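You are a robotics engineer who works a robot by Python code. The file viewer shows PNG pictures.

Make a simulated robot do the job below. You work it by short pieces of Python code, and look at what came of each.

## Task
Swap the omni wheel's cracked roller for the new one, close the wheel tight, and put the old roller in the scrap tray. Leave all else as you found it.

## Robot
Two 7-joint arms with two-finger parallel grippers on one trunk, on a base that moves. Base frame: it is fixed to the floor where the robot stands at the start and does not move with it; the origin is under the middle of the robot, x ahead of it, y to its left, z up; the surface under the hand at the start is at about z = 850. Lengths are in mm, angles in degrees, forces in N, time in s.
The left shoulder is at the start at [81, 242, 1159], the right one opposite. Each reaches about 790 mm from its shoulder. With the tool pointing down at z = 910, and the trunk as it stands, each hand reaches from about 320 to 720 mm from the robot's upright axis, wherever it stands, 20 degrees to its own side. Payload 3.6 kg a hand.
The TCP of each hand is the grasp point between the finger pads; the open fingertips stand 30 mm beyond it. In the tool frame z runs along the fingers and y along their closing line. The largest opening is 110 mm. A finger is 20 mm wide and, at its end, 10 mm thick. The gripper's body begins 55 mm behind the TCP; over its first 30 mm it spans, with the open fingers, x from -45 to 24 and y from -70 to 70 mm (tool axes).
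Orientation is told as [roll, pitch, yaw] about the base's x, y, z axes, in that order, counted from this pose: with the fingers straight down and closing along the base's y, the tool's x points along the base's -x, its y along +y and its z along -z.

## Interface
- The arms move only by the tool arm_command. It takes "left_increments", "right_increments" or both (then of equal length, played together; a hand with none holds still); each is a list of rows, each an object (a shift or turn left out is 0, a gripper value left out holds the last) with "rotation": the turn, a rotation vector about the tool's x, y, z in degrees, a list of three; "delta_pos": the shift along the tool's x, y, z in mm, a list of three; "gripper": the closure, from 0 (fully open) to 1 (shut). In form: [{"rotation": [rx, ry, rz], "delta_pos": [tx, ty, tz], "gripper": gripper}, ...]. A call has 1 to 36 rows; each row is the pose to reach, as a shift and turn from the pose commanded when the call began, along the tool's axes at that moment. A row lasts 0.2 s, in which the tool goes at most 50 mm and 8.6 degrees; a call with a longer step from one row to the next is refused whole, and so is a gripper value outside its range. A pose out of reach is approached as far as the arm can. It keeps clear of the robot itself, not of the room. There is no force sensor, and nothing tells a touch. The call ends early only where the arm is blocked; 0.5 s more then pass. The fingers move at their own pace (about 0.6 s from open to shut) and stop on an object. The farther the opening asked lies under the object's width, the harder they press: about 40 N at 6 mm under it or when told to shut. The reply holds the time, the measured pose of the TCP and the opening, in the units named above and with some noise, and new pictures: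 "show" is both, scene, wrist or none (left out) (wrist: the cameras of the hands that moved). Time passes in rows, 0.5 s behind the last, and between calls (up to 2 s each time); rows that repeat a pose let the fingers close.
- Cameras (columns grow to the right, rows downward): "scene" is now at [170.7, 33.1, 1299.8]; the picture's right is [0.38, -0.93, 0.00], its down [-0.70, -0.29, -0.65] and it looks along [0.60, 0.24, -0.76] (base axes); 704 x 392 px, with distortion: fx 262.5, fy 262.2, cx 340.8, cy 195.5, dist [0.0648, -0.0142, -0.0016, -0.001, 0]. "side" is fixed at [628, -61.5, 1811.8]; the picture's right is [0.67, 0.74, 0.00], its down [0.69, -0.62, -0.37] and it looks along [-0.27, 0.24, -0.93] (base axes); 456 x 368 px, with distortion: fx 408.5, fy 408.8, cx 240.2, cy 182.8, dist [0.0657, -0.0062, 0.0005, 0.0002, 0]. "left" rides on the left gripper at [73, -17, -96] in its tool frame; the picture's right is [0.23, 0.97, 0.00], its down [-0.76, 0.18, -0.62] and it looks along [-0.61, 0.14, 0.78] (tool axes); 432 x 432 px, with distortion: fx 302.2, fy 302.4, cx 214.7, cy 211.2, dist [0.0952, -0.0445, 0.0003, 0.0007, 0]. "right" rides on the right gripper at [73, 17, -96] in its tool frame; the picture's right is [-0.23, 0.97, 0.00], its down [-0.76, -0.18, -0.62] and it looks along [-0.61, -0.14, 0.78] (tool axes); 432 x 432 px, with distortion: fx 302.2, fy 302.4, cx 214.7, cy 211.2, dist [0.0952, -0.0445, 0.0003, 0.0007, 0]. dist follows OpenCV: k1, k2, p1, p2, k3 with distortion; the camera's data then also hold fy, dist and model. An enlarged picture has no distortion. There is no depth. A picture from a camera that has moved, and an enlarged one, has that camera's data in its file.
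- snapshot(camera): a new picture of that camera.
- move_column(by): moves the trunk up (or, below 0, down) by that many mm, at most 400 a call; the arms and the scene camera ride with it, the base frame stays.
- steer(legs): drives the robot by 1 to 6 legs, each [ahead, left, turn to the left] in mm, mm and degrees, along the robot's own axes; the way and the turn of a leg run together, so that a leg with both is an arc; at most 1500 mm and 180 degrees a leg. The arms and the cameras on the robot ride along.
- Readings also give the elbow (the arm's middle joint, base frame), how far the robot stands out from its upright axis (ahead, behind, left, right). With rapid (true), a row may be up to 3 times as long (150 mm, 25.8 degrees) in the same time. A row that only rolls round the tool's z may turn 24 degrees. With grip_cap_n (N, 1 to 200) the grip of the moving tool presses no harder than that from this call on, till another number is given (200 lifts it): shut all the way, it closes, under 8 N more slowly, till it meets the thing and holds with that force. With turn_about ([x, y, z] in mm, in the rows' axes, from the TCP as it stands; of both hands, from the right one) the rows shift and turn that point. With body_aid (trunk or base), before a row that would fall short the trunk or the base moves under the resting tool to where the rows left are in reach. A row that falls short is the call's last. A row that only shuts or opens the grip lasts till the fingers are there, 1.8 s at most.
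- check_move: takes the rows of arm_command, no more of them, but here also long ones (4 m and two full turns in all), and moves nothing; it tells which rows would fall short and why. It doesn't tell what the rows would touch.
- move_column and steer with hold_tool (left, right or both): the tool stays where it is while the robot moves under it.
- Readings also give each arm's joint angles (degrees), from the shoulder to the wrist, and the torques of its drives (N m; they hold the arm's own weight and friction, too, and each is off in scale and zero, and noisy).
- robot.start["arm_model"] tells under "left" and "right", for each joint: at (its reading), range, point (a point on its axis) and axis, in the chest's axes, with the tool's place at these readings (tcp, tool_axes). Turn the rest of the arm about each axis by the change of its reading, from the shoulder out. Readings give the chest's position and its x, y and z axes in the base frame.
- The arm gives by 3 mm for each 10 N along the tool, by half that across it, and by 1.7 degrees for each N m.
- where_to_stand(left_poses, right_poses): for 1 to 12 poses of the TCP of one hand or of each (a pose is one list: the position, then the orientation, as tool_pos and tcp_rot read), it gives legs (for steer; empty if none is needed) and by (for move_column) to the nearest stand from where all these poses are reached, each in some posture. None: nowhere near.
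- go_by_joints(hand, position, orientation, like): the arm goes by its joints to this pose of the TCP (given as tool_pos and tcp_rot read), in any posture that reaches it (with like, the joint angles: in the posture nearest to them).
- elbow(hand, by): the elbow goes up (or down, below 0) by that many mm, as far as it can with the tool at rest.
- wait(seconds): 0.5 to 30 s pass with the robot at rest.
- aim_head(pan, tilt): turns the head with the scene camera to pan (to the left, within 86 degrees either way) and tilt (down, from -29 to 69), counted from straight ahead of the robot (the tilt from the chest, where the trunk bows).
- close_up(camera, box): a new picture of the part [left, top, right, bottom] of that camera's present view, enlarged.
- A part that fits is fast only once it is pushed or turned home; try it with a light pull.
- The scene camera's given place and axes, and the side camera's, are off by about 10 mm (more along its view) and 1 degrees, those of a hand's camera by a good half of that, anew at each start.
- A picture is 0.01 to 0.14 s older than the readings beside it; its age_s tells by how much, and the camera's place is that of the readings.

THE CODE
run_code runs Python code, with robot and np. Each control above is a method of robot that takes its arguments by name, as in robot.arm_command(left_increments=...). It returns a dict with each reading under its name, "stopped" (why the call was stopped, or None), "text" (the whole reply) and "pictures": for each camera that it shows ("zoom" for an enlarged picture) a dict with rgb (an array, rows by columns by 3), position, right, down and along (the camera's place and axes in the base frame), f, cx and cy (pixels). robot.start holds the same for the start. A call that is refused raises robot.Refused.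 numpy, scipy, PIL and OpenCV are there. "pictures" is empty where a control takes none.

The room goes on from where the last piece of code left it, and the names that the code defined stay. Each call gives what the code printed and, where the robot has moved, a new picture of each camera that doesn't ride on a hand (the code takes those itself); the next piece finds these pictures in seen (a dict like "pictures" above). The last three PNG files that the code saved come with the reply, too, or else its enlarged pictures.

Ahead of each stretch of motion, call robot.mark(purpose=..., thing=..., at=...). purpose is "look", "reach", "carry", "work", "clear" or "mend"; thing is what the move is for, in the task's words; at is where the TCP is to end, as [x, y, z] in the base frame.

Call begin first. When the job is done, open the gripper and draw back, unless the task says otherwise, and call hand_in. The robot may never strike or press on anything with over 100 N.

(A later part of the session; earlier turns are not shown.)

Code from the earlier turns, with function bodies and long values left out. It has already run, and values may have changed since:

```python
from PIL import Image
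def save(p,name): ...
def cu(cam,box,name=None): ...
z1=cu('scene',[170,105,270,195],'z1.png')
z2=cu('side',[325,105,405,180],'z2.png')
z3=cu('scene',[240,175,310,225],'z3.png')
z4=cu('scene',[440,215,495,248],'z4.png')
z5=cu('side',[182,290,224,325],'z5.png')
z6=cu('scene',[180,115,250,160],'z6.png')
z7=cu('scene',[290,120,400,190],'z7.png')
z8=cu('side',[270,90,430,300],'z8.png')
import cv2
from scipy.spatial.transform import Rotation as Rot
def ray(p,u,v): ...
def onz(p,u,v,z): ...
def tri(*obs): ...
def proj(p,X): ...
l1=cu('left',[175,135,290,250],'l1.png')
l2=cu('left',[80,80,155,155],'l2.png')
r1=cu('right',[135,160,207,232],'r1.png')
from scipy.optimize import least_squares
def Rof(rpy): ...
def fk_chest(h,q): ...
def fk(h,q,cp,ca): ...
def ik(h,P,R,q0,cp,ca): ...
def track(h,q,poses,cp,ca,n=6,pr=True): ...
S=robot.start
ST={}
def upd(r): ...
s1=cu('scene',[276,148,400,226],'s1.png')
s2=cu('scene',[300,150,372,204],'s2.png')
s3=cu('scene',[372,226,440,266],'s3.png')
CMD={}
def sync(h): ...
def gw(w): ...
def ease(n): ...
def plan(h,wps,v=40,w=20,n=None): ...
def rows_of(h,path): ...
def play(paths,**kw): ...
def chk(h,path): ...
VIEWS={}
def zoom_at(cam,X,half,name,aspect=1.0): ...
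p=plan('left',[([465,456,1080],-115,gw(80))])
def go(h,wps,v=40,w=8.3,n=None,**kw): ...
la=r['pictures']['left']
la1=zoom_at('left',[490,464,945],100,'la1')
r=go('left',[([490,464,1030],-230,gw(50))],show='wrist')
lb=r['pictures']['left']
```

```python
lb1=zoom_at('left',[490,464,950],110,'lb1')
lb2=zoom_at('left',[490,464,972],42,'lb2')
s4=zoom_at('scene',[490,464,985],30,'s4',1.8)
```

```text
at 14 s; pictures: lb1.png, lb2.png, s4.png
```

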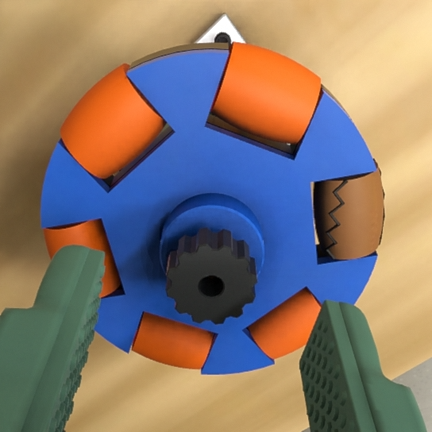

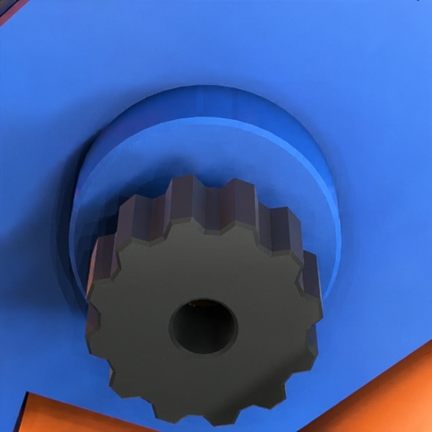

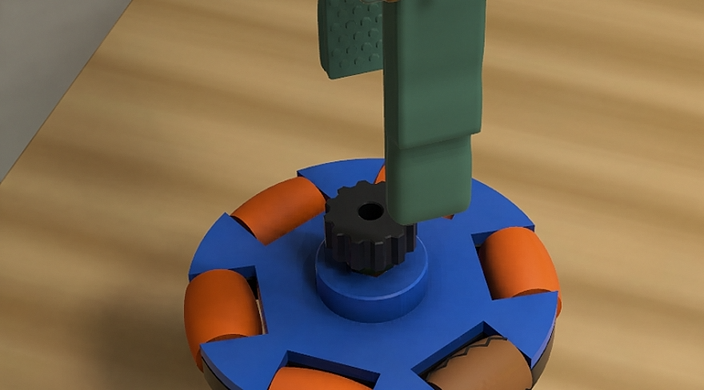

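```python
OBS={
'l1':{'0i-':(153,206),'0i+':(98,262),'0o-':(106,165),'0o+':(48,228),'5i+':(183,199),'5i-':(274,212),'5o+':(198,137),'5o-':(287,151),'4i+':(296,228),'4i-':(317,294),'4o+':(356,207),'4o-':(378,276),'1i+':(124,346),'1o-':(37,300),'1o+':(70,362),'nut':(209,349),'b--':(134,55),'b-+':(291,81)},
'l2':{'r-+':(344,177),'r+-':(94,258)},
'la1':{'0i-':(126,249),'0i+':(199,267),'0o-':(114,296),'0o+':(185,314),'1i-':(224,260),'1i+':(285,206),'1o-':(257,296),'1o+':(317,243),'2i-':(294,179),'2i+':(283,88),'2o-':(353,163),'2o+':(346,67),'3i-':(265,66),'3i+':(177,39),'4i-':(148,48),'4i+':(87,120),'4o+':(39,70),'5i-':(81,150),'5i+':(106,231),'5o-':(25,165),'5o+':(55,245)},
'la2':{'nut':(121,207),'1i-':(203,398),'1i+':(374,243),'2i-':(399,173),'0i+':(138,414)},
'la3':{'r-+':(76,120),'r+-':(268,294)},
'lb1':{'0i-':(318,264),'0i+':(313,182),'0o-':(377,254),'0o+':(378,170),'1i-':(294,159),'1i+':(205,125),'1o-':(323,89),'1o+':(231,53),'2i-':(174,131),'2i+':(108,192),'2o-':(126,71),'2o+':(57,143),'3i-':(101,219),'3i+':(125,294),'3o-':(42,229),'4i-':(141,311),'4i+':(217,334),'4o-':(129,352),'4o+':(202,374),'5i-':(243,329),'5i+':(306,287),'5o-':(275,363)},
'lb2':{'nut':(203,327)},
's2':{'0i-':(395,279),'0i+':(476,223),'0o-':(447,323),'0o+':(530,263),'1i-':(484,201),'1i+':(462,127),'1o-':(558,191),'1o+':(532,117),'2o-':(462,65),'2o+':(367,43),'3o-':(268,58),'3o+':(188,103),'4i-':(221,162),'4i+':(235,238),'4o-':(147,173),'4o+':(160,250),'5i-':(257,256),'5i+':(361,282),'5o+':(335,338),'nut':(350,101)},
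's1':{'b--':(389,356),'b-+':(258,319),'b+-':(431,253)},
's3':{'r-+':(170,208),'r+-':(470,166)},
'z6':{'0i-':(323,277),'0i+':(433,228),'0o-':(361,323),'0o+':(470,271),'1i-':(453,207),'1i+':(461,140),'1o-':(534,198),'1o+':(541,131),'2o-':(490,82),'2o+':(402,61),'2i-':(449,122),'2i+':(358,103),'4i-':(194,170),'4i+':(177,240),'4o-':(113,182),'4o+':(93,251),'5i-':(193,258),'5i+':(287,281),'5o+':(235,333),'nut':(277,93)},
'z1':{'b--':(391,321),'b-+':(300,296),'b+-':(451,250)},
'z3':{'r-+':(227,206),'r+-':(447,181)},
'z2':{'0i-':(164,147),'0i+':(185,194),'0o-':(123,166),'0o+':(142,214),'1i-':(202,207),'1i+':(260,220),'1o-':(192,245),'1o+':(253,258),'nut':(258,126),'b--':(112,238),'b+-':(200,310)},
'z8':{'r-+':(155.5,139),'r+-':(144,177)},
'z4':{'A':(272,97),'B':(395,288)},'z5':{'A':(311,202),'B':(130,165)},'r1':{'A':(273,254),'B':(145,175)},
}
FREE={'b--':[462,434,857],'b-+':[465,495,857],'b+-':[520,431,857],'r-+':[433,339,855],'r+-':[463,286,855],'A':[530,-63,865],'B':[500,-85,865]}
CAMS=['left','right','scene','side']
MOUNT={c:np.zeros(6) for c in CAMS}
def corr(p,m=None,e=None):
    m=MOUNT[p['cam']] if m is None else m
    C=np.array([p['right'],p['down'],p['along']],float).T
    U,_,Vt=np.linalg.svd(C);C=U@Vt
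    pos=np.array(p['position'],float)+C@m[:3];C=C@Rot.from_rotvec(m[3:],degrees=True).as_matrix()
    if e is not None:
        pos=pos+e[:3];C=Rot.from_rotvec(e[3:],degrees=True).as_matrix()@C
    q=dict(p);q.update(position=pos,right=C[:,0],down=C[:,1],along=C[:,2]);return q
def wpt(W,name):
    cx,cy,zc,th,ri,hw,ro,zn=W
    if name=='nut': return np.array([cx,cy,zn])
    a=np.radians(th+60*int(name[0]));r=ri if name[1]=='i' else ro;t=hw if name[2]=='+' else -hw
    return np.array([cx+r*np.cos(a)-t*np.sin(a),cy+r*np.sin(a)+t*np.cos(a),zc])
WP=np.array([493,463,946,-116,33,14,52,977.])
def key(p): return (p['cam'],)+tuple(np.round(p['position'],1))+tuple(np.round(p['along'],3))
def bundle():
    global WP,PERR
    keys=sorted({key(VIEWS[v]) for v in OBS});fn=list(FREE)
    x0=np.r_[WP,np.concatenate([MOUNT[c] for c in CAMS]),np.concatenate([FREE[n] for n in fn]),np.zeros(6*len(keys))]
    def unpack(x):
        W=x[:8];M=dict(zip(CAMS,x[8:32].reshape(4,6)));F=dict(zip(fn,x[32:32+3*len(fn)].reshape(-1,3)));E=dict(zip(keys,x[32+3*len(fn):].reshape(-1,6)));return W,M,F,E
    def f(x,rep=False):
        W,M,F,E=unpack(x);res=[]
        for v,o in OBS.items():
            p=VIEWS[v];q=corr(p,M[p['cam']],E[key(p)])
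            X=np.array([F[n] if n in F else wpt(W,n) for n in o]);d=proj(q,X)-np.array(list(o.values()))
            res.append(d.ravel()/1.5)
            if rep: print(v,'rms %.1f'%np.sqrt((d**2).mean()),[(n,dd.round(1).tolist()) for n,dd in zip(o,d) if np.abs(dd).max()>3.5])
        for c in CAMS: res.append(M[c]/(np.array([4,4,6,.5,.5,.5]) if c in('left','right') else np.array([7,7,12,.8,.8,.8])))
        for k in keys: res.append(E[k]/(np.array([.3,.3,.3,.1,.1,.1]) if k[0] in('left','right') else np.array([1,1,1,.15,.15,.15])))
        return np.concatenate(res)
    s=least_squares(f,x0,loss='soft_l1',f_scale=2.0);f(s.x,True)
    W,M,F,E=unpack(s.x);WP=W.copy();MOUNT.update(M);FREE.update(F);PERR=E
    sd=np.sqrt(np.diag(np.linalg.inv(s.jac.T@s.jac)))
    print('W',W,'sd',sd[:8]);[print(c,M[c],sd[8+6*i:14+6*i]) for i,c in enumerate(CAMS)];[print(n,F[n],sd[32+3*i:35+3*i]) for i,n in enumerate(fn)]
    for k in keys: print(k[:4],E[k])
bundle()
def cv(n):
    p=VIEWS[n];return corr(p,None,PERR.get(key(p)))
```

```text
l1 rms 1.8 [('0o-', [-2.0, 5.1]), ('5o+', [-2.4, 4.7]), ('5o-', [2.7, 5.0])]
l2 rms 0.5 []
la1 rms 0.9 []
la2 rms 0.6 []
la3 rms 0.1 []
lb1 rms 1.0 []
lb2 rms 0.6 []
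s2 rms 0.9 []
s1 rms 0.4 []
s3 rms 0.4 []
z6 rms 1.4 [('0o-', [-1.9, -5.0])]
z1 rms 0.2 []
z3 rms 0.4 []
z2 rms 2.9 [('0o-', [3.1, -8.6]), ('0o+', [5.2, -6.8])]
z8 rms 1.2 []
z4 rms 0.8 []
z5 rms 1.0 []
r1 rms 0.4 []
W [ 482.38  468.61  948.36 -116.47   32.44   13.76   51.78  976.85] sd [0.35 0.37 3.87 0.24 0.15 0.08 0.23 3.83]
left [ 1.89 -1.35 -1.63 -0.03  0.09 -0.44] [0.67 2.36 2.92 0.14 0.17 0.2 ]
right [-3.43 -1.59 -1.85  0.13 -0.46  0.15] [3.4  3.18 4.8  0.4  0.43 0.46]
scene [-5.76  1.85 -2.03 -0.48 -0.73 -0.21] [2.   2.87 3.15 0.18 0.21 0.21]
side [ 4.81 -5.44 -2.26  0.05 -0.45  0.57] [5.52 5.94 5.24 0.35 0.34 0.39]
b-- [454.88 438.12 857.61] [0.71 0.62 4.21]
b-+ [451.6  495.71 857.61] [1.01 0.89 4.32]
b+- [512.79 441.58 857.3 ] [0.89 0.85 4.24]
r-+ [426.16 342.   854.77] [0.61 0.6  4.07]
r+- [457.36 289.9  854.63] [0.79 0.73 4.09]
A [521.66 -61.23 869.22] [3.18 2.25 5.18]
B [491.25 -83.58 870.  ] [3.15 2.44 5.36]
('left', np.float64(271.2), np.float64(398.3), np.float64(1226.7)) [ 0.11  0.05  0.14  0.04 -0.04 -0.01]
('left', np.float64(480.1), np.float64(528.9), np.float64(1175.2)) [-0.09  0.07 -0.03  0.02  0.05 -0.01]
('left', np.float64(548.3), np.float64(419.8), np.float64(1124.8)) [ 0.01 -0.12 -0.11 -0.03 -0.02  0.04]
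('right', np.float64(274.6), np.float64(55.4), np.float64(1230.4)) [-0.01 -0.02 -0.   -0.01  0.01 -0.02]
('scene', np.float64(170.7), np.float64(33.1), np.float64(1299.8)) [ 0.3   0.15  0.29 -0.04  0.06  0.02]
('scene', np.float64(171.6), np.float64(322.0), np.float64(1300.5)) [-0.38 -0.06 -0.3   0.04 -0.04 -0.  ]
('side', np.float64(628.0), np.float64(-61.5), np.float64(1811.8)) [-0.01  0.13  0.05 -0.01  0.02 -0.01]
at 14 s; pictures: none, as the robot has not moved
```

```python
def toolpts(h,pts,tool=None):
    P,rpy=(np.array(ST[h+'_tool_pos']),ST[h+'_tcp_rot']) if tool is None else tool[:2]
    return np.atleast_2d(pts)@Rof(rpy).T+P
def draw(name,polys,q=None,out=None,scale=2):
    p=VIEWS[name];q=cv(name) if q is None else q
    im=cv2.resize(np.ascontiguousarray(p['rgb']).astype(np.uint8),None,fx=scale,fy=scale,interpolation=cv2.INTER_CUBIC)
    for poly in polys:
        uv=(proj(q,poly)+0.5)*scale-0.5
        if len(uv)==1: cv2.circle(im,tuple(int(round(x)) for x in uv[0]),3,(255,255,0),1)
        else: cv2.polylines(im,[np.round(uv*16).astype(np.int32)],False,(255,255,0),1,cv2.LINE_AA,4)
    Image.fromarray(im).save(out or name+'_o.png')
def fingers(h,tool):
    w=tool[2]/2
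    return [toolpts(h,[[10,s*w,0],[10,s*w,30],[-10,s*w,30],[-10,s*w,0]],tool) for s in(-1,1)]+[toolpts(h,[[10,s*w,30],[10,s*(w+10),30],[10,s*(w+10),10]],tool) for s in(-1,1)]
f1=zoom_at('left',toolpts('left',[0,-27,22])[0],36,'f1');f2=zoom_at('left',toolpts('left',[0,27,22])[0],36,'f2')
draw('f1',fingers('left',f1['tool']));draw('f2',fingers('left',f2['tool']))
draw('s4',fingers('left',f1['tool']))
```

```text
at 14 s; pictures: f1_o.png, f2_o.png, s4_o.png
```

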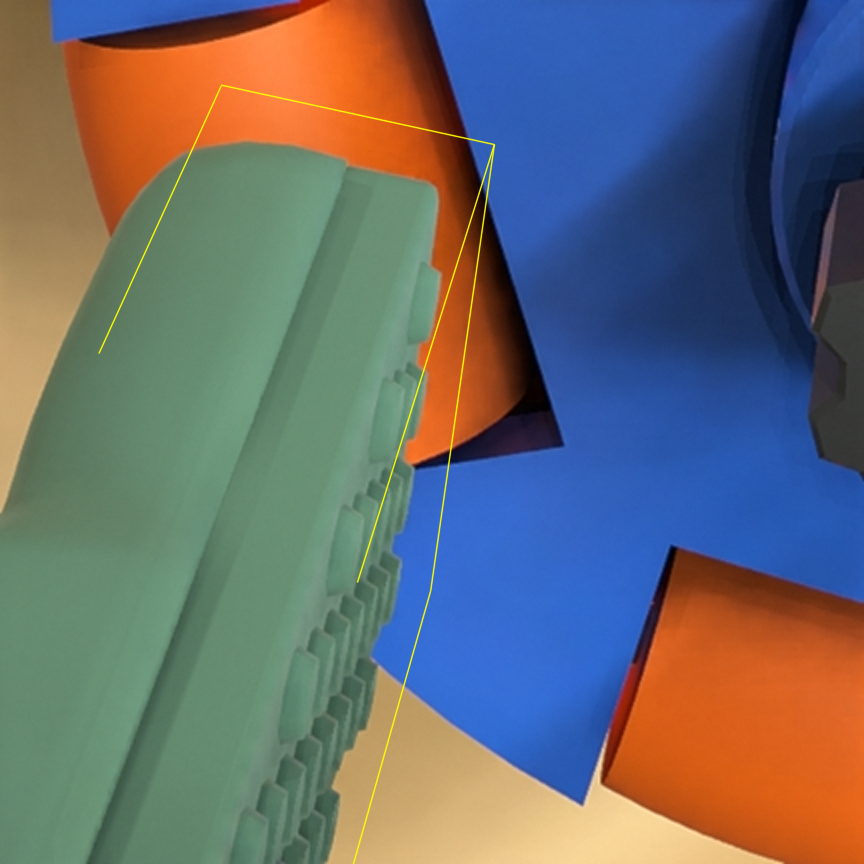

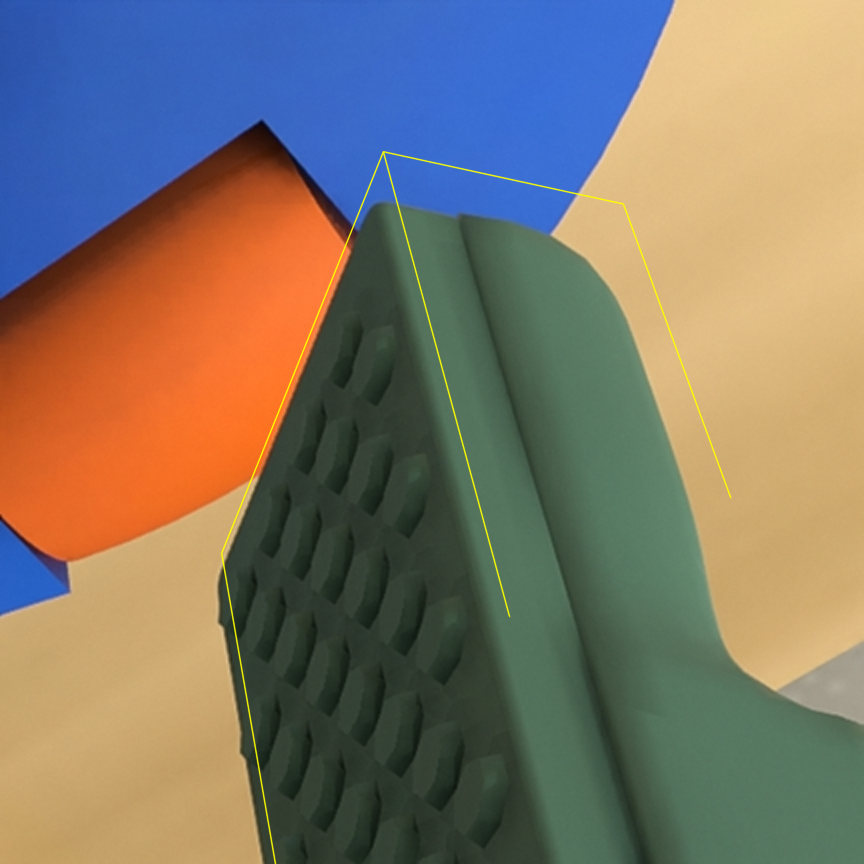

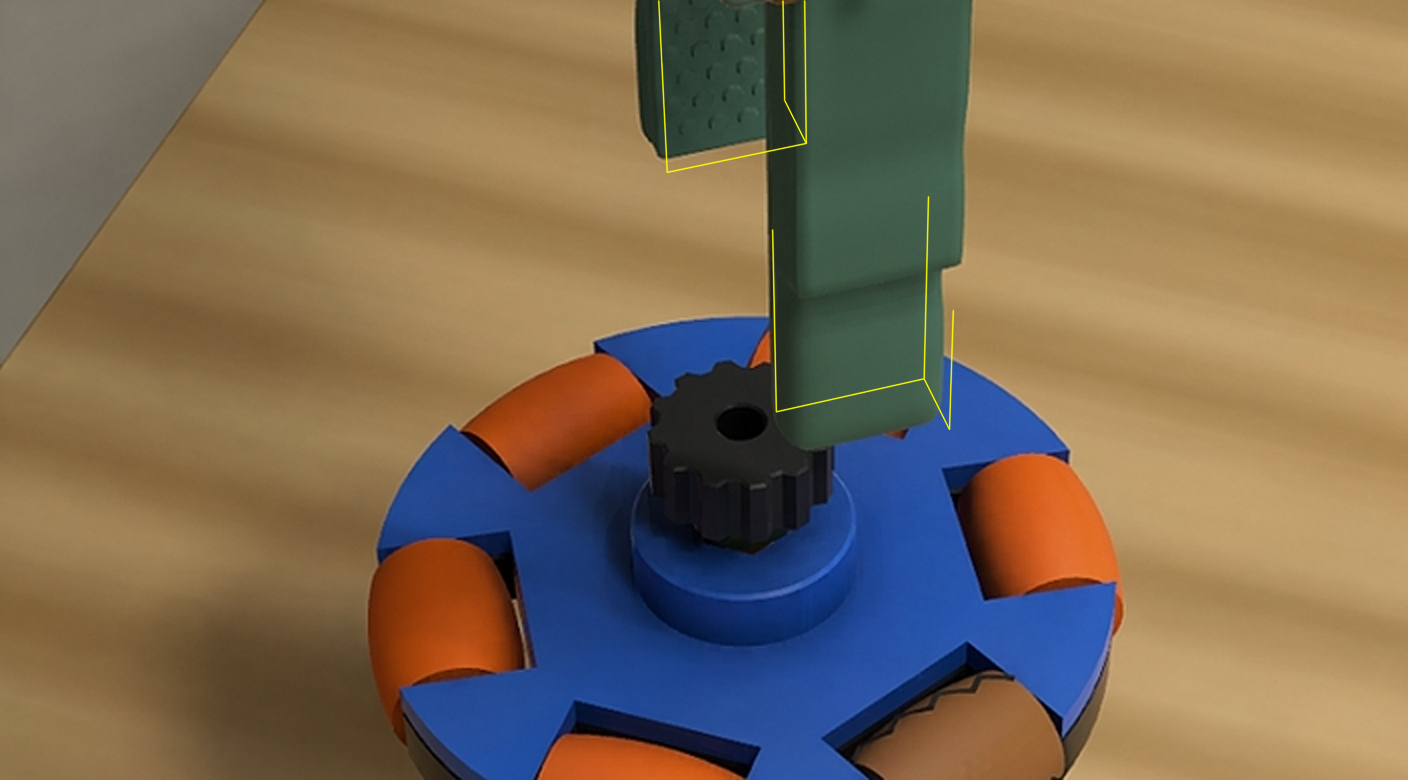

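```python
z7['cam']='scene';VIEWS['z7']=z7
TL=f1['tool']
T1=(np.array([346.5,412.2,1131.9]),np.array([0,0,-0.4]),110.1)
TR0=(np.array(S['right_tool_pos']),np.array(S['right_tcp_rot']),109.8)
FOBS=[('f1',TL,1,-1,(220.3,91.8)),('f2',TL,1,1,(188.8,99.8)),('f2',TL,-1,1,(109.3,287)),('s4',TL,-1,-1,(330.3,79.8)),
      ('s1',T1,1,1,(63,80)),('s1',T1,-1,1,(108,33)),('s1',T1,1,-1,(556,230)),('z7',TR0,1,1,(411,349))]
OBS['s4']={'nut':(370.5,211.3),'0i-':(411,370.5),'0i+':(484.5,321),'1i-':(492,299),'1i+':(471,234),'1o-':(557.5,291),'1o+':(534,225),'4i-':(255,265.5),'4i+':(267.5,333),'4o-':(188.5,275),'4o+':(200,344),'5i-':(287.5,350),'5i+':(380,373),'3o-':(297,170.5),'3o+':(227,212.5),'3i+':(265,245)}
OBS['f1']={'3i+':(281.7,222.5),'4i-':(335,272.5),'4o-':(291.5,402.5)}
OBS['f2']={'5i+':(130.5,59.5),'5o-':(34.5,296)}
for v,ns in [('l1',['0o-','5o+','5o-']),('z2',['0o-','0o+','1o-','1o+']),('z6',['0o-'])]:
    for n in ns: OBS[v].pop(n,None)
FG=np.array([9.7,0.3,30.])
def bundle(rep=True):
    global WP,PERR,FG
    keys=sorted({key(VIEWS[v]) for v in list(OBS)+[o[0] for o in FOBS]});fn=list(FREE)
    x0=np.r_[WP,np.concatenate([MOUNT[c] for c in CAMS]),np.concatenate([FREE[n] for n in fn]),np.zeros(6*len(keys)),FG]
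    def unpack(x):
        W=x[:8];M=dict(zip(CAMS,x[8:32].reshape(4,6)));F=dict(zip(fn,x[32:32+3*len(fn)].reshape(-1,3)));E=dict(zip(keys,x[32+3*len(fn):-3].reshape(-1,6)));return W,M,F,E,x[-3:]
    def f(x,rep=False):
        W,M,F,E,G=unpack(x);res=[]
        for v,o in OBS.items():
            p=VIEWS[v];q=corr(p,M[p['cam']],E[key(p)])
            X=np.array([F[n] if n in F else wpt(W,n) for n in o]);d=proj(q,X)-np.array(list(o.values()))
            res.append(d.ravel()/1.5)
            if rep: print(v,'rms %.1f'%np.sqrt((d**2).mean()),[(n,dd.round(1).tolist()) for n,dd in zip(o,d) if np.abs(dd).max()>3.5],end=' | ')
        for v,T,sx,sy,uv in FOBS:
            p=VIEWS[v];own=p['cam'] in('left','right');q=corr(p,M[p['cam']],None if own else E[key(p)])
            d=proj(q,toolpts(None,[sx*G[0],sy*(T[2]/2+G[1]),G[2]],T))[0]-uv
            res.append(d/(p['f']/600+0.5 if own else 3))
            if rep: print('\nF',v,d.round(1),end='')
        res.append((G-[9.7,0.3,30])/[.5,.4,.3])
        for c in CAMS: res.append(M[c]/(np.array([4,4,6,.5,.5,.5]) if c in('left','right') else np.array([7,7,12,.8,.8,.8])))
        for k in keys: res.append(E[k]/(np.array([.3,.3,.3,.1,.1,.1]) if k[0] in('left','right') else np.array([1,1,1,.15,.15,.15])))
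        return np.concatenate(res)
    s=least_squares(f,x0,loss='soft_l1',f_scale=2.0);f(s.x,rep)
    W,M,F,E,G=unpack(s.x);WP=W.copy();MOUNT.update(M);FREE.update(F);PERR=E;FG=G.copy()
    sd=np.sqrt(np.diag(np.linalg.inv(s.jac.T@s.jac)))
    print('\nW',W,'sd',sd[:8],'finger',G);[print(c,M[c],sd[8+6*i:14+6*i]) for i,c in enumerate(CAMS)];[print(n,F[n],sd[32+3*i:35+3*i]) for i,n in enumerate(fn)]
bundle()
def circ(c,r,z,n=72):
    a=np.linspace(0,2*np.pi,n+1);return np.c_[c[0]+r*np.cos(a),c[1]+r*np.sin(a),np.full(n+1,z)]
C=WP[:2];zc=WP[2];zn=WP[7]
pol=[circ(C,13,zn),circ(C,13,zn-12),circ(C,16,zc),circ(C,16,zc+10)]
draw('s4',pol);draw('lb2',pol);draw('z6',pol)
```

```text
l1 rms 1.0 [] | l2 rms 0.3 [] | la1 rms 0.9 [] | la2 rms 0.6 [] | la3 rms 0.2 [] | lb1 rms 1.0 [] | lb2 rms 0.5 [] | s2 rms 0.9 [] | s1 rms 0.5 [] | s3 rms 0.2 [] | z6 rms 1.1 [('0o+', [-1.9, -3.7])] | z1 rms 0.4 [] | z3 rms 0.4 [] | z2 rms 1.0 [] | z8 rms 0.7 [] | z4 rms 0.8 [] | z5 rms 0.8 [] | r1 rms 0.4 [] | s4 rms 0.6 [] | f1 rms 0.7 [] | f2 rms 1.1 [] | 
F f1 [2.3 0. ]
F f2 [ 0.7 -1.9]
F f2 [ 3.9 -0. ]
F s4 [ 2.3 -0.6]
F s1 [3.2 1.5]
F s1 [ 1.3 -4.6]
F s1 [-0.4 -1.2]
F z7 [0.8 0.9]
W [ 482.88  468.05  946.88 -116.58   32.35   13.72   51.54  975.09] sd [0.33 0.3  0.63 0.15 0.09 0.05 0.13 0.61] finger [ 9.39  0.58 29.98]
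left [ 3.28 -3.27  0.04 -0.17 -0.09 -0.43] [0.38 0.41 0.74 0.12 0.13 0.14]
right [-3.02 -1.95 -0.2   0.19 -0.42  0.16] [3.27 2.99 4.65 0.37 0.41 0.45]
scene [-5.14  1.55 -0.05 -0.61 -0.75 -0.15] [0.95 0.94 1.34 0.14 0.13 0.14]
side [ 1.46  0.6   0.69  0.21 -0.26  0.25] [5.24 5.69 3.61 0.34 0.33 0.38]
b-- [455.39 437.54 856.06] [0.69 0.59 1.28]
b-+ [451.94 494.95 856.52] [1.   0.85 1.72]
b+- [513.22 441.1  855.56] [0.85 0.8  1.39]
r-+ [426.3  341.6  853.78] [0.49 0.43 0.92]
r+- [457.33 289.53 853.71] [0.57 0.49 0.96]
A [524.2  -61.6  864.49] [2.98 1.51 3.63]
B [493.83 -84.15 864.99] [2.94 1.7  3.89]
at 14 s; pictures: s4_o.png, lb2_o.png, z6_o.png
```

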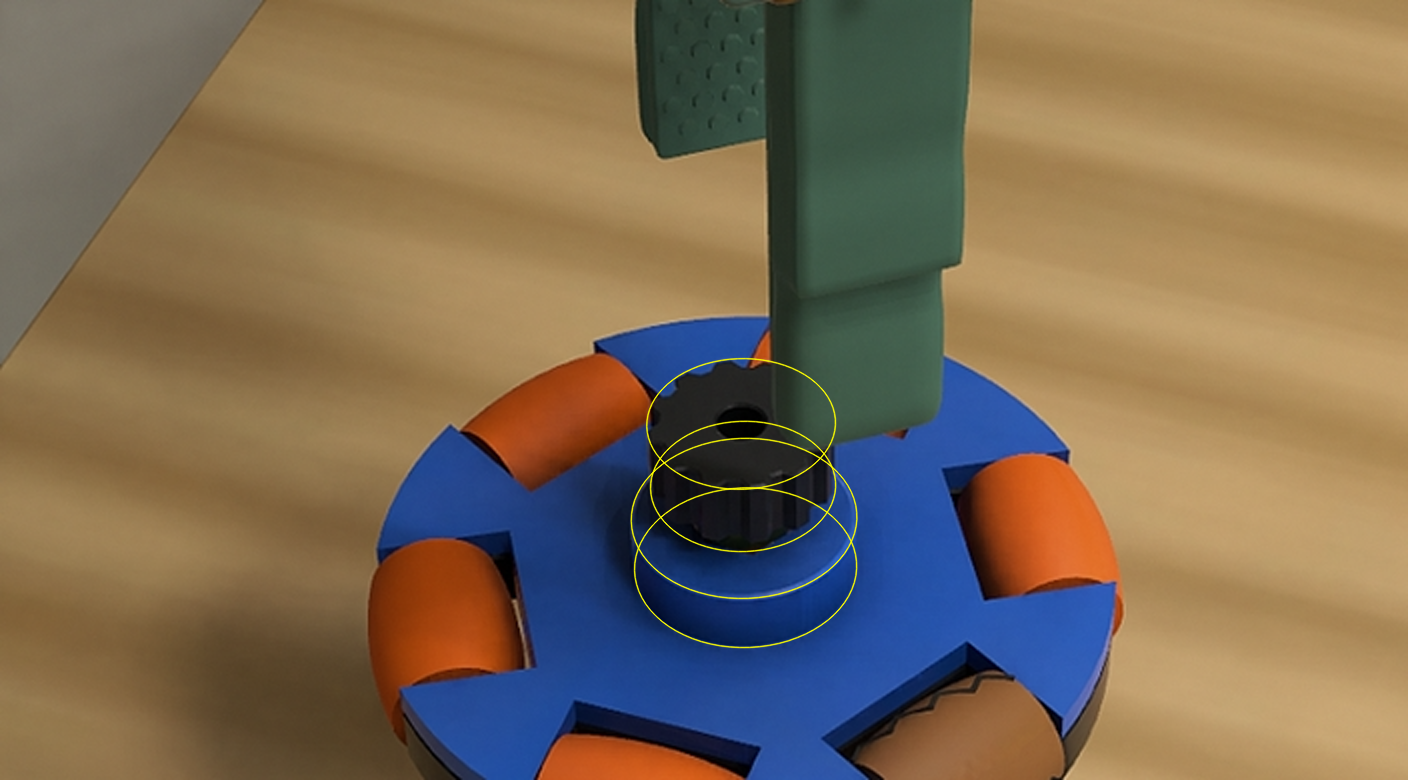

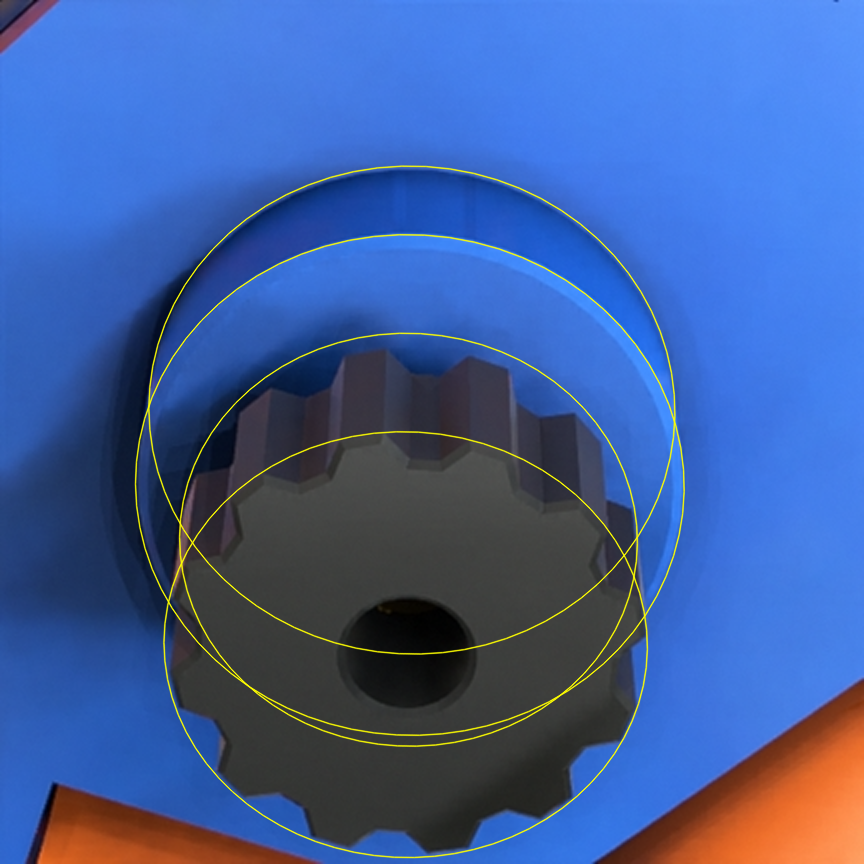

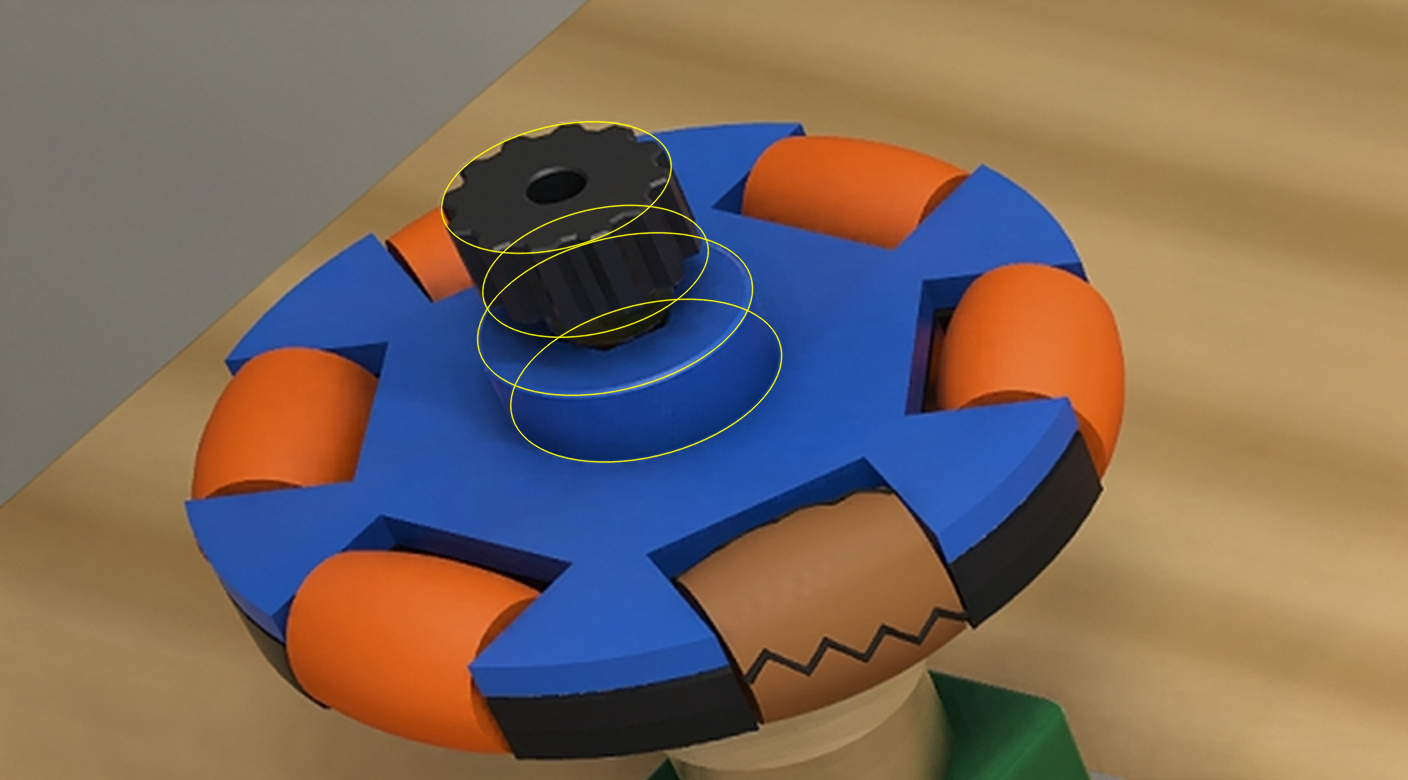

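```python
q=cv('lb2');tips=[(370,443),(490,452),(585,515),(637,612),(622,720),(553,810),(445,850),(333,840),(232,782),(178,690),(181,580),(255,490)]
T=np.array([onz(q,u/2,v/2,zn-0.3) for u,v in tips]);c=T.mean(0);a=np.degrees(np.arctan2(*(T-c)[:,[1,0]].T));print(c,np.linalg.norm((T-c)[:,:2],axis=1).mean(),a%30)
rib=np.degrees(np.angle(np.exp(1j*np.radians(a*12)).mean()))/12
# closing line = yaw+90; put it midway between two ribs
y0=rib+15-90;y0+=30*round((-232-y0)/30);print('rib',rib,'yaw',y0)
def trim(h,k=0.7):
    CMD[h]['p']=CMD[h]['p']+k*(np.array(ST[h+'_tool_pos'])-CMD[h]['p'])
    d=np.array(ST[h+'_tcp_rot'])-CMD[h]['rpy'];d=(d+180)%360-180;CMD[h]['rpy']=CMD[h]['rpy']+k*d
trim('left')
NUT=np.array([482.9,468.1,992.])
robot.mark(purpose='reach',thing="wheel's nut",at=NUT.tolist())
r=go('left',[([NUT[0],NUT[1],1010],y0,gw(42)),(NUT,y0,gw(38))],v=14)
lc=zoom_at('left',[NUT[0],NUT[1],970],70,'lc')
s5=zoom_at('scene',[NUT[0],NUT[1],965],30,'s5',1.8)
```

```text
[482.7  468.06 974.79] 12.616690379124101 [1.6  2.94 4.61 4.96 4.02 2.54 2.63 3.75 3.06 3.64 3.01 2.3 ]
rib 3.253676197202904 yaw -221.7463238027971
left cmd [ 482.9   468.1   992.      0.      0.   -221.75] meas [482.5, 469.5, 993.8] [-0.1, -0.1, 138.3] w 38.4 q [ -57.  141.   65.  107.  131.  -91. -132.] tq [15.13, 1.02, 7.04, -1.86, -0.01, -0.02, 0.03]
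t 15.9 stopped None
at 16 s; pictures: scene, side, lc.png, s5.png
```

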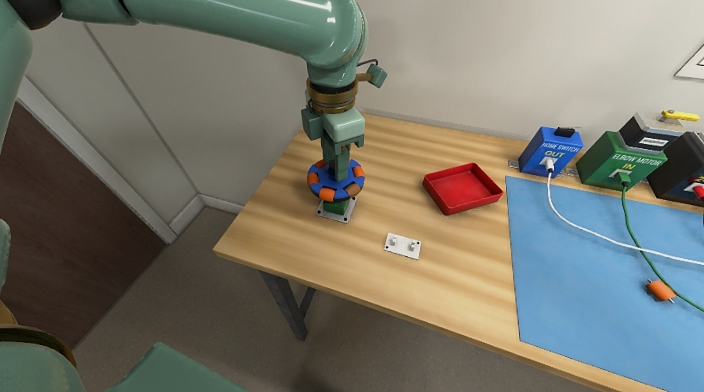

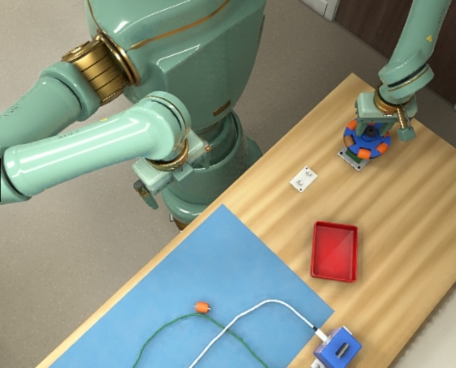

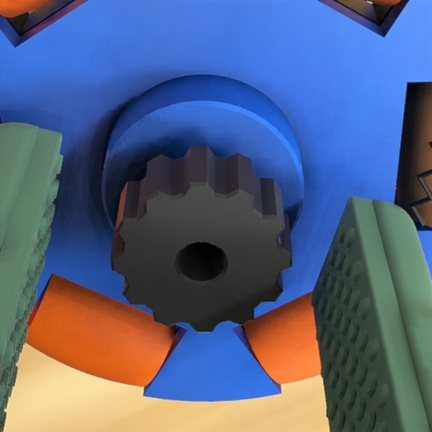

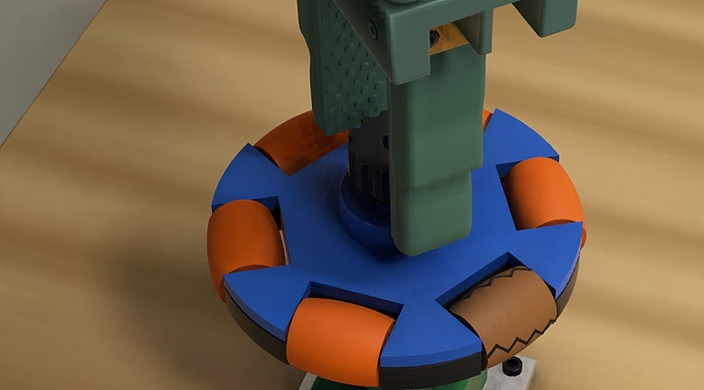

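```python
def locate(name,picks):
    p=VIEWS[name];X=np.array([FREE[n] if n in FREE else wpt(WP,n) for n in picks]);uv=np.array(list(picks.values()),float)
    def f(e): return np.r_[(proj(corr(p,None,e),X)-uv).ravel()/1.2,e[:3]/1.5,e[3:]/0.12]
    s=least_squares(f,np.zeros(6));e=s.x;PERR[key(p)]=e
    P=p['tool'][0];pos=np.array(p['position']);Pt=pos+e[:3]+Rot.from_rotvec(e[3:],degrees=True).apply(P-pos)
    print('res',(s.fun[:-6]*1.2).round(1),'e',e,'tool read',P,'tool seen',Pt);return Pt
print(proj(cv('lc'),[wpt(WP,n) for n in ['nut','2i+','1i-','0i+','0i-','4o+','5o-','4i+','5i-']]))
locate('lc',{'nut':(202,262),'2i+':(16,46),'1i-':(384,36),'0i+':(408,82),'4o+':(143,396),'5o-':(282,394)})
```

```text
[[194.3  254.14]
 [  8.53  39.17]
 [377.42  28.84]
 [401.13  74.69]
 [385.85 224.08]
 [138.35 389.16]
 [276.82 386.57]
 [182.02 323.34]
 [227.27 322.42]]
res [-0.4  0.2 -0.9  0.5  0.7  0.3  0.2  0.   0.4 -0.5  0.1 -1. ] e [ 1.02  0.65 -0.82 -0.03 -0.08  0.02] tool read [482.5 469.5 993.8] tool seen [483.64 470.08 992.87]
at 16 s; pictures: none, as the robot has not moved
```

```python
CMD['left']['p']=np.array([483.5,469.9,993.0])
print('right',ST['right_tool_pos'],ST['right_tcp_rot'])
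robot.mark(purpose='reach',thing="wheel's nut",at=NUT.tolist())
K=lambda P,y,g: np.r_[P,0,0,y,g]
r=play({'left':[K(NUT,y0,gw(32)),K(NUT,y0,gw(28)),K(NUT,y0,1.0)]})
print('right',ST['right_tool_pos'],ST['right_tcp_rot'])
ld=zoom_at('left',[NUT[0],NUT[1],970],70,'ld')
print(proj(cv('ld'),[wpt(WP,n) for n in ['nut','2i+','1i-','0i+','0i-','4o+','5o-','4i+','5i-']]))
```

```text
right [345.9, 36.7, 1135.7] [0.0, 0.1, -0.4]
left cmd [ 482.9   468.1   992.      0.      0.   -221.75] meas [482.4, 467.6, 991.5] [-0.2, -0.2, 138.3] w 24.3 q [ -58.  141.   65.  107.  131.  -90. -132.] tq [15.09, 1.67, 8.12, -1.6, 0.31, 0.45, 0.01]
t 16.7 stopped None
right [344.8, 37.8, 1135.5] [0.0, 0.1, -0.4]
[[195.25 254.44]
 [  8.47  35.89]
 [381.63  25.92]
 [405.8   72.05]
 [390.86 222.04]
 [141.69 386.85]
 [281.36 384.55]
 [185.39 321.12]
 [231.06 320.28]]
at 17 s; pictures: scene, side, ld.png
```

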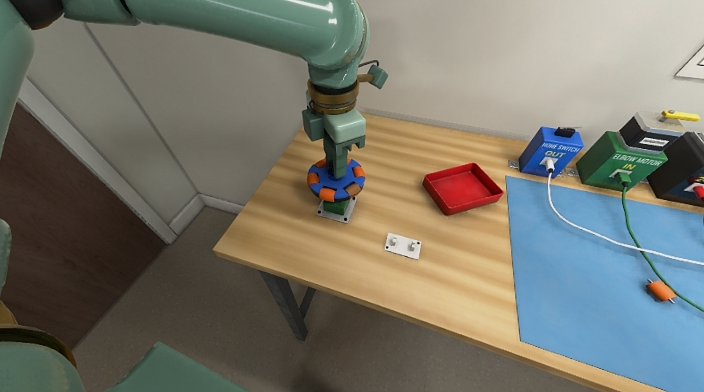

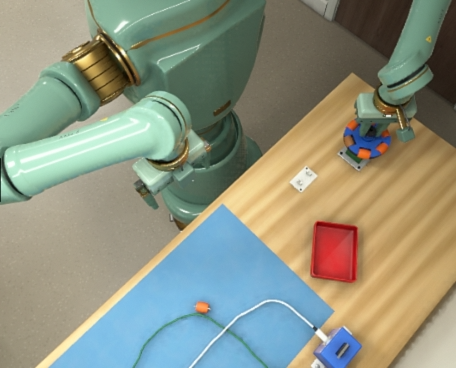

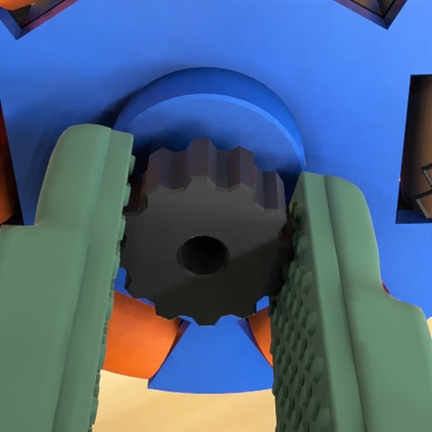

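```python
locate('ld',{'nut':(203,255),'2i+':(16,39),'1i-':(388,28),'0i+':(412,75),'0i-':(396,223),'4o+':(148,388)})
robot.mark(purpose='work',thing="wheel's nut",at=NUT.tolist())
r=go('left',[(NUT,y0+90,None)],w=20)
le=zoom_at('left',[NUT[0],NUT[1],962],80,'le')
s6=zoom_at('scene',[NUT[0],NUT[1],965],30,'s6',1.8)
def wheel_polys():
    return [np.array([wpt(WP,f'{k}{n}') for n in('o-','i-','i+','o+')]) for k in range(6)]
draw('le',wheel_polys()+[circ(C,3.3,zn)]);draw('s6',wheel_polys()+[circ(C,12.7,zn)])
```

```text
res [-0.1  0.9  0.4 -0.5 -0.1  0.3 -0.2 -0.8  0.4  0.4 -0.5 -0.4] e [ 0.91  0.65  0.47 -0.01 -0.03 -0.04] tool read [482.4 467.6 991.5] tool seen [483.38 468.28 991.93]
left cmd [ 482.9   468.1   992.      0.      0.   -131.75] meas [481.5, 467.2, 991.7] [0.0, 0.1, -131.6] w 24.3 q [-48. 146.  53. 107. 134. -79. -49.] tq [14.64, 1.29, 7.51, -1.87, 0.51, 0.19, 0.04]
t 18.3 stopped None
at 18 s; pictures: scene, side, s6.png, le_o.png, s6_o.png
```

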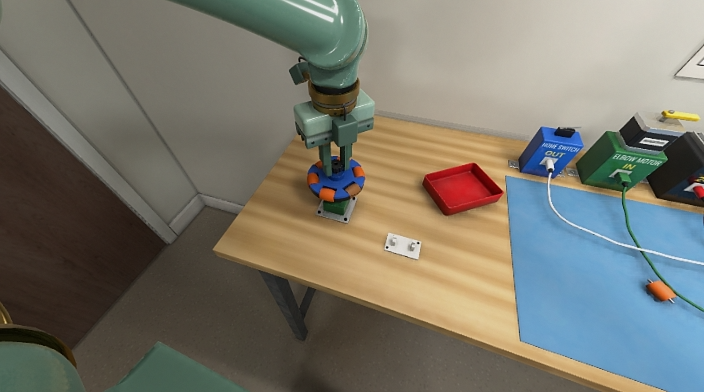

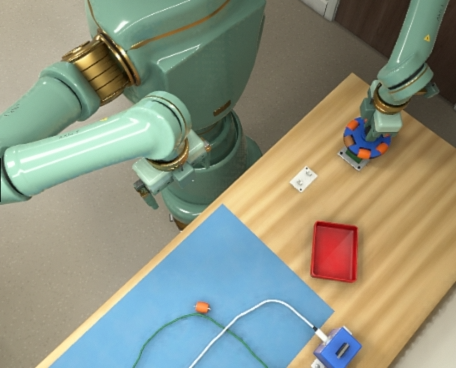

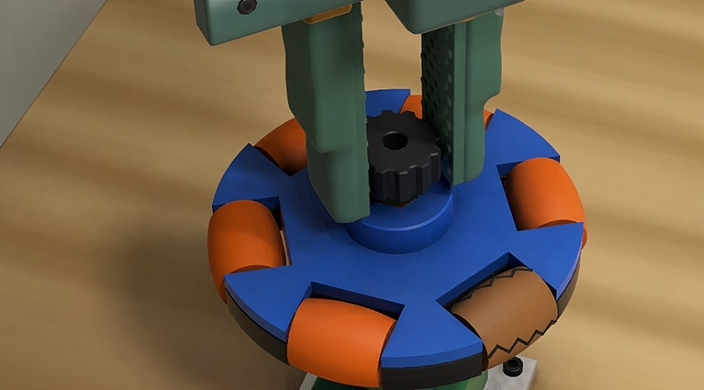

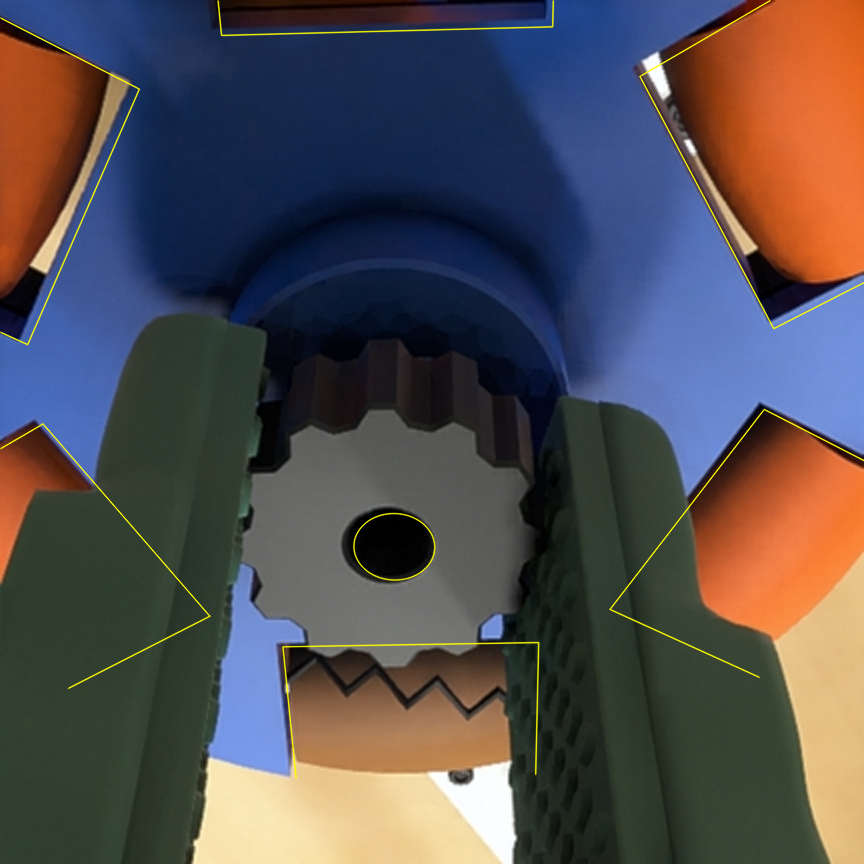

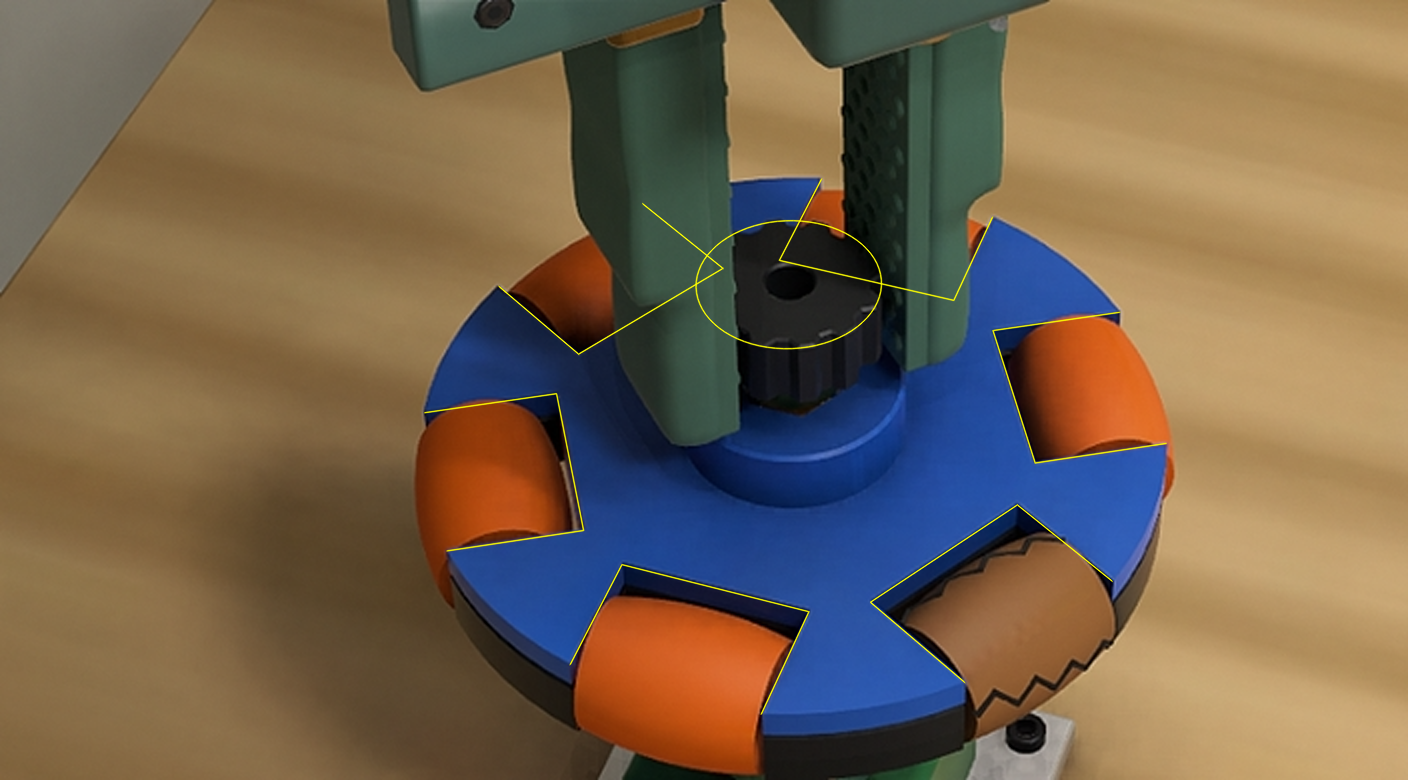

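```python
p=plan('left',[(NUT+[0.3,0.2,2.0],y0+90+225,None)],w=20)
chk('left',p)
robot.mark(purpose='work',thing="wheel's nut",at=(NUT+[0,0,2]).tolist())
try:
    r=play({'left':p})
    lf=zoom_at('left',[NUT[0],NUT[1],962],80,'lf')
    s7=zoom_at('scene',[NUT[0],NUT[1],965],30,'s7',1.8)
    draw('lf',wheel_polys()+[circ(C,3.3,zn)]);draw('s7',wheel_polys()+[circ(C,12.7,zn)])
except robot.Refused as e: print('refused',e)
```

```text
every row is in reach
left cmd [483.2  468.3  994.     0.     0.    93.25] meas [483.3, 469.3, 992.8] [-0.1, 0.0, 92.2] w 24.3 q [-46. 147.  49. 107. 135. -76. 173.] tq [16.17, 1.73, 8.38, -2.59, 0.48, 0.23, 0.0]
t 21.3 stopped None
at 21 s; pictures: scene, side, s7.png, lf_o.png, s7_o.png
```

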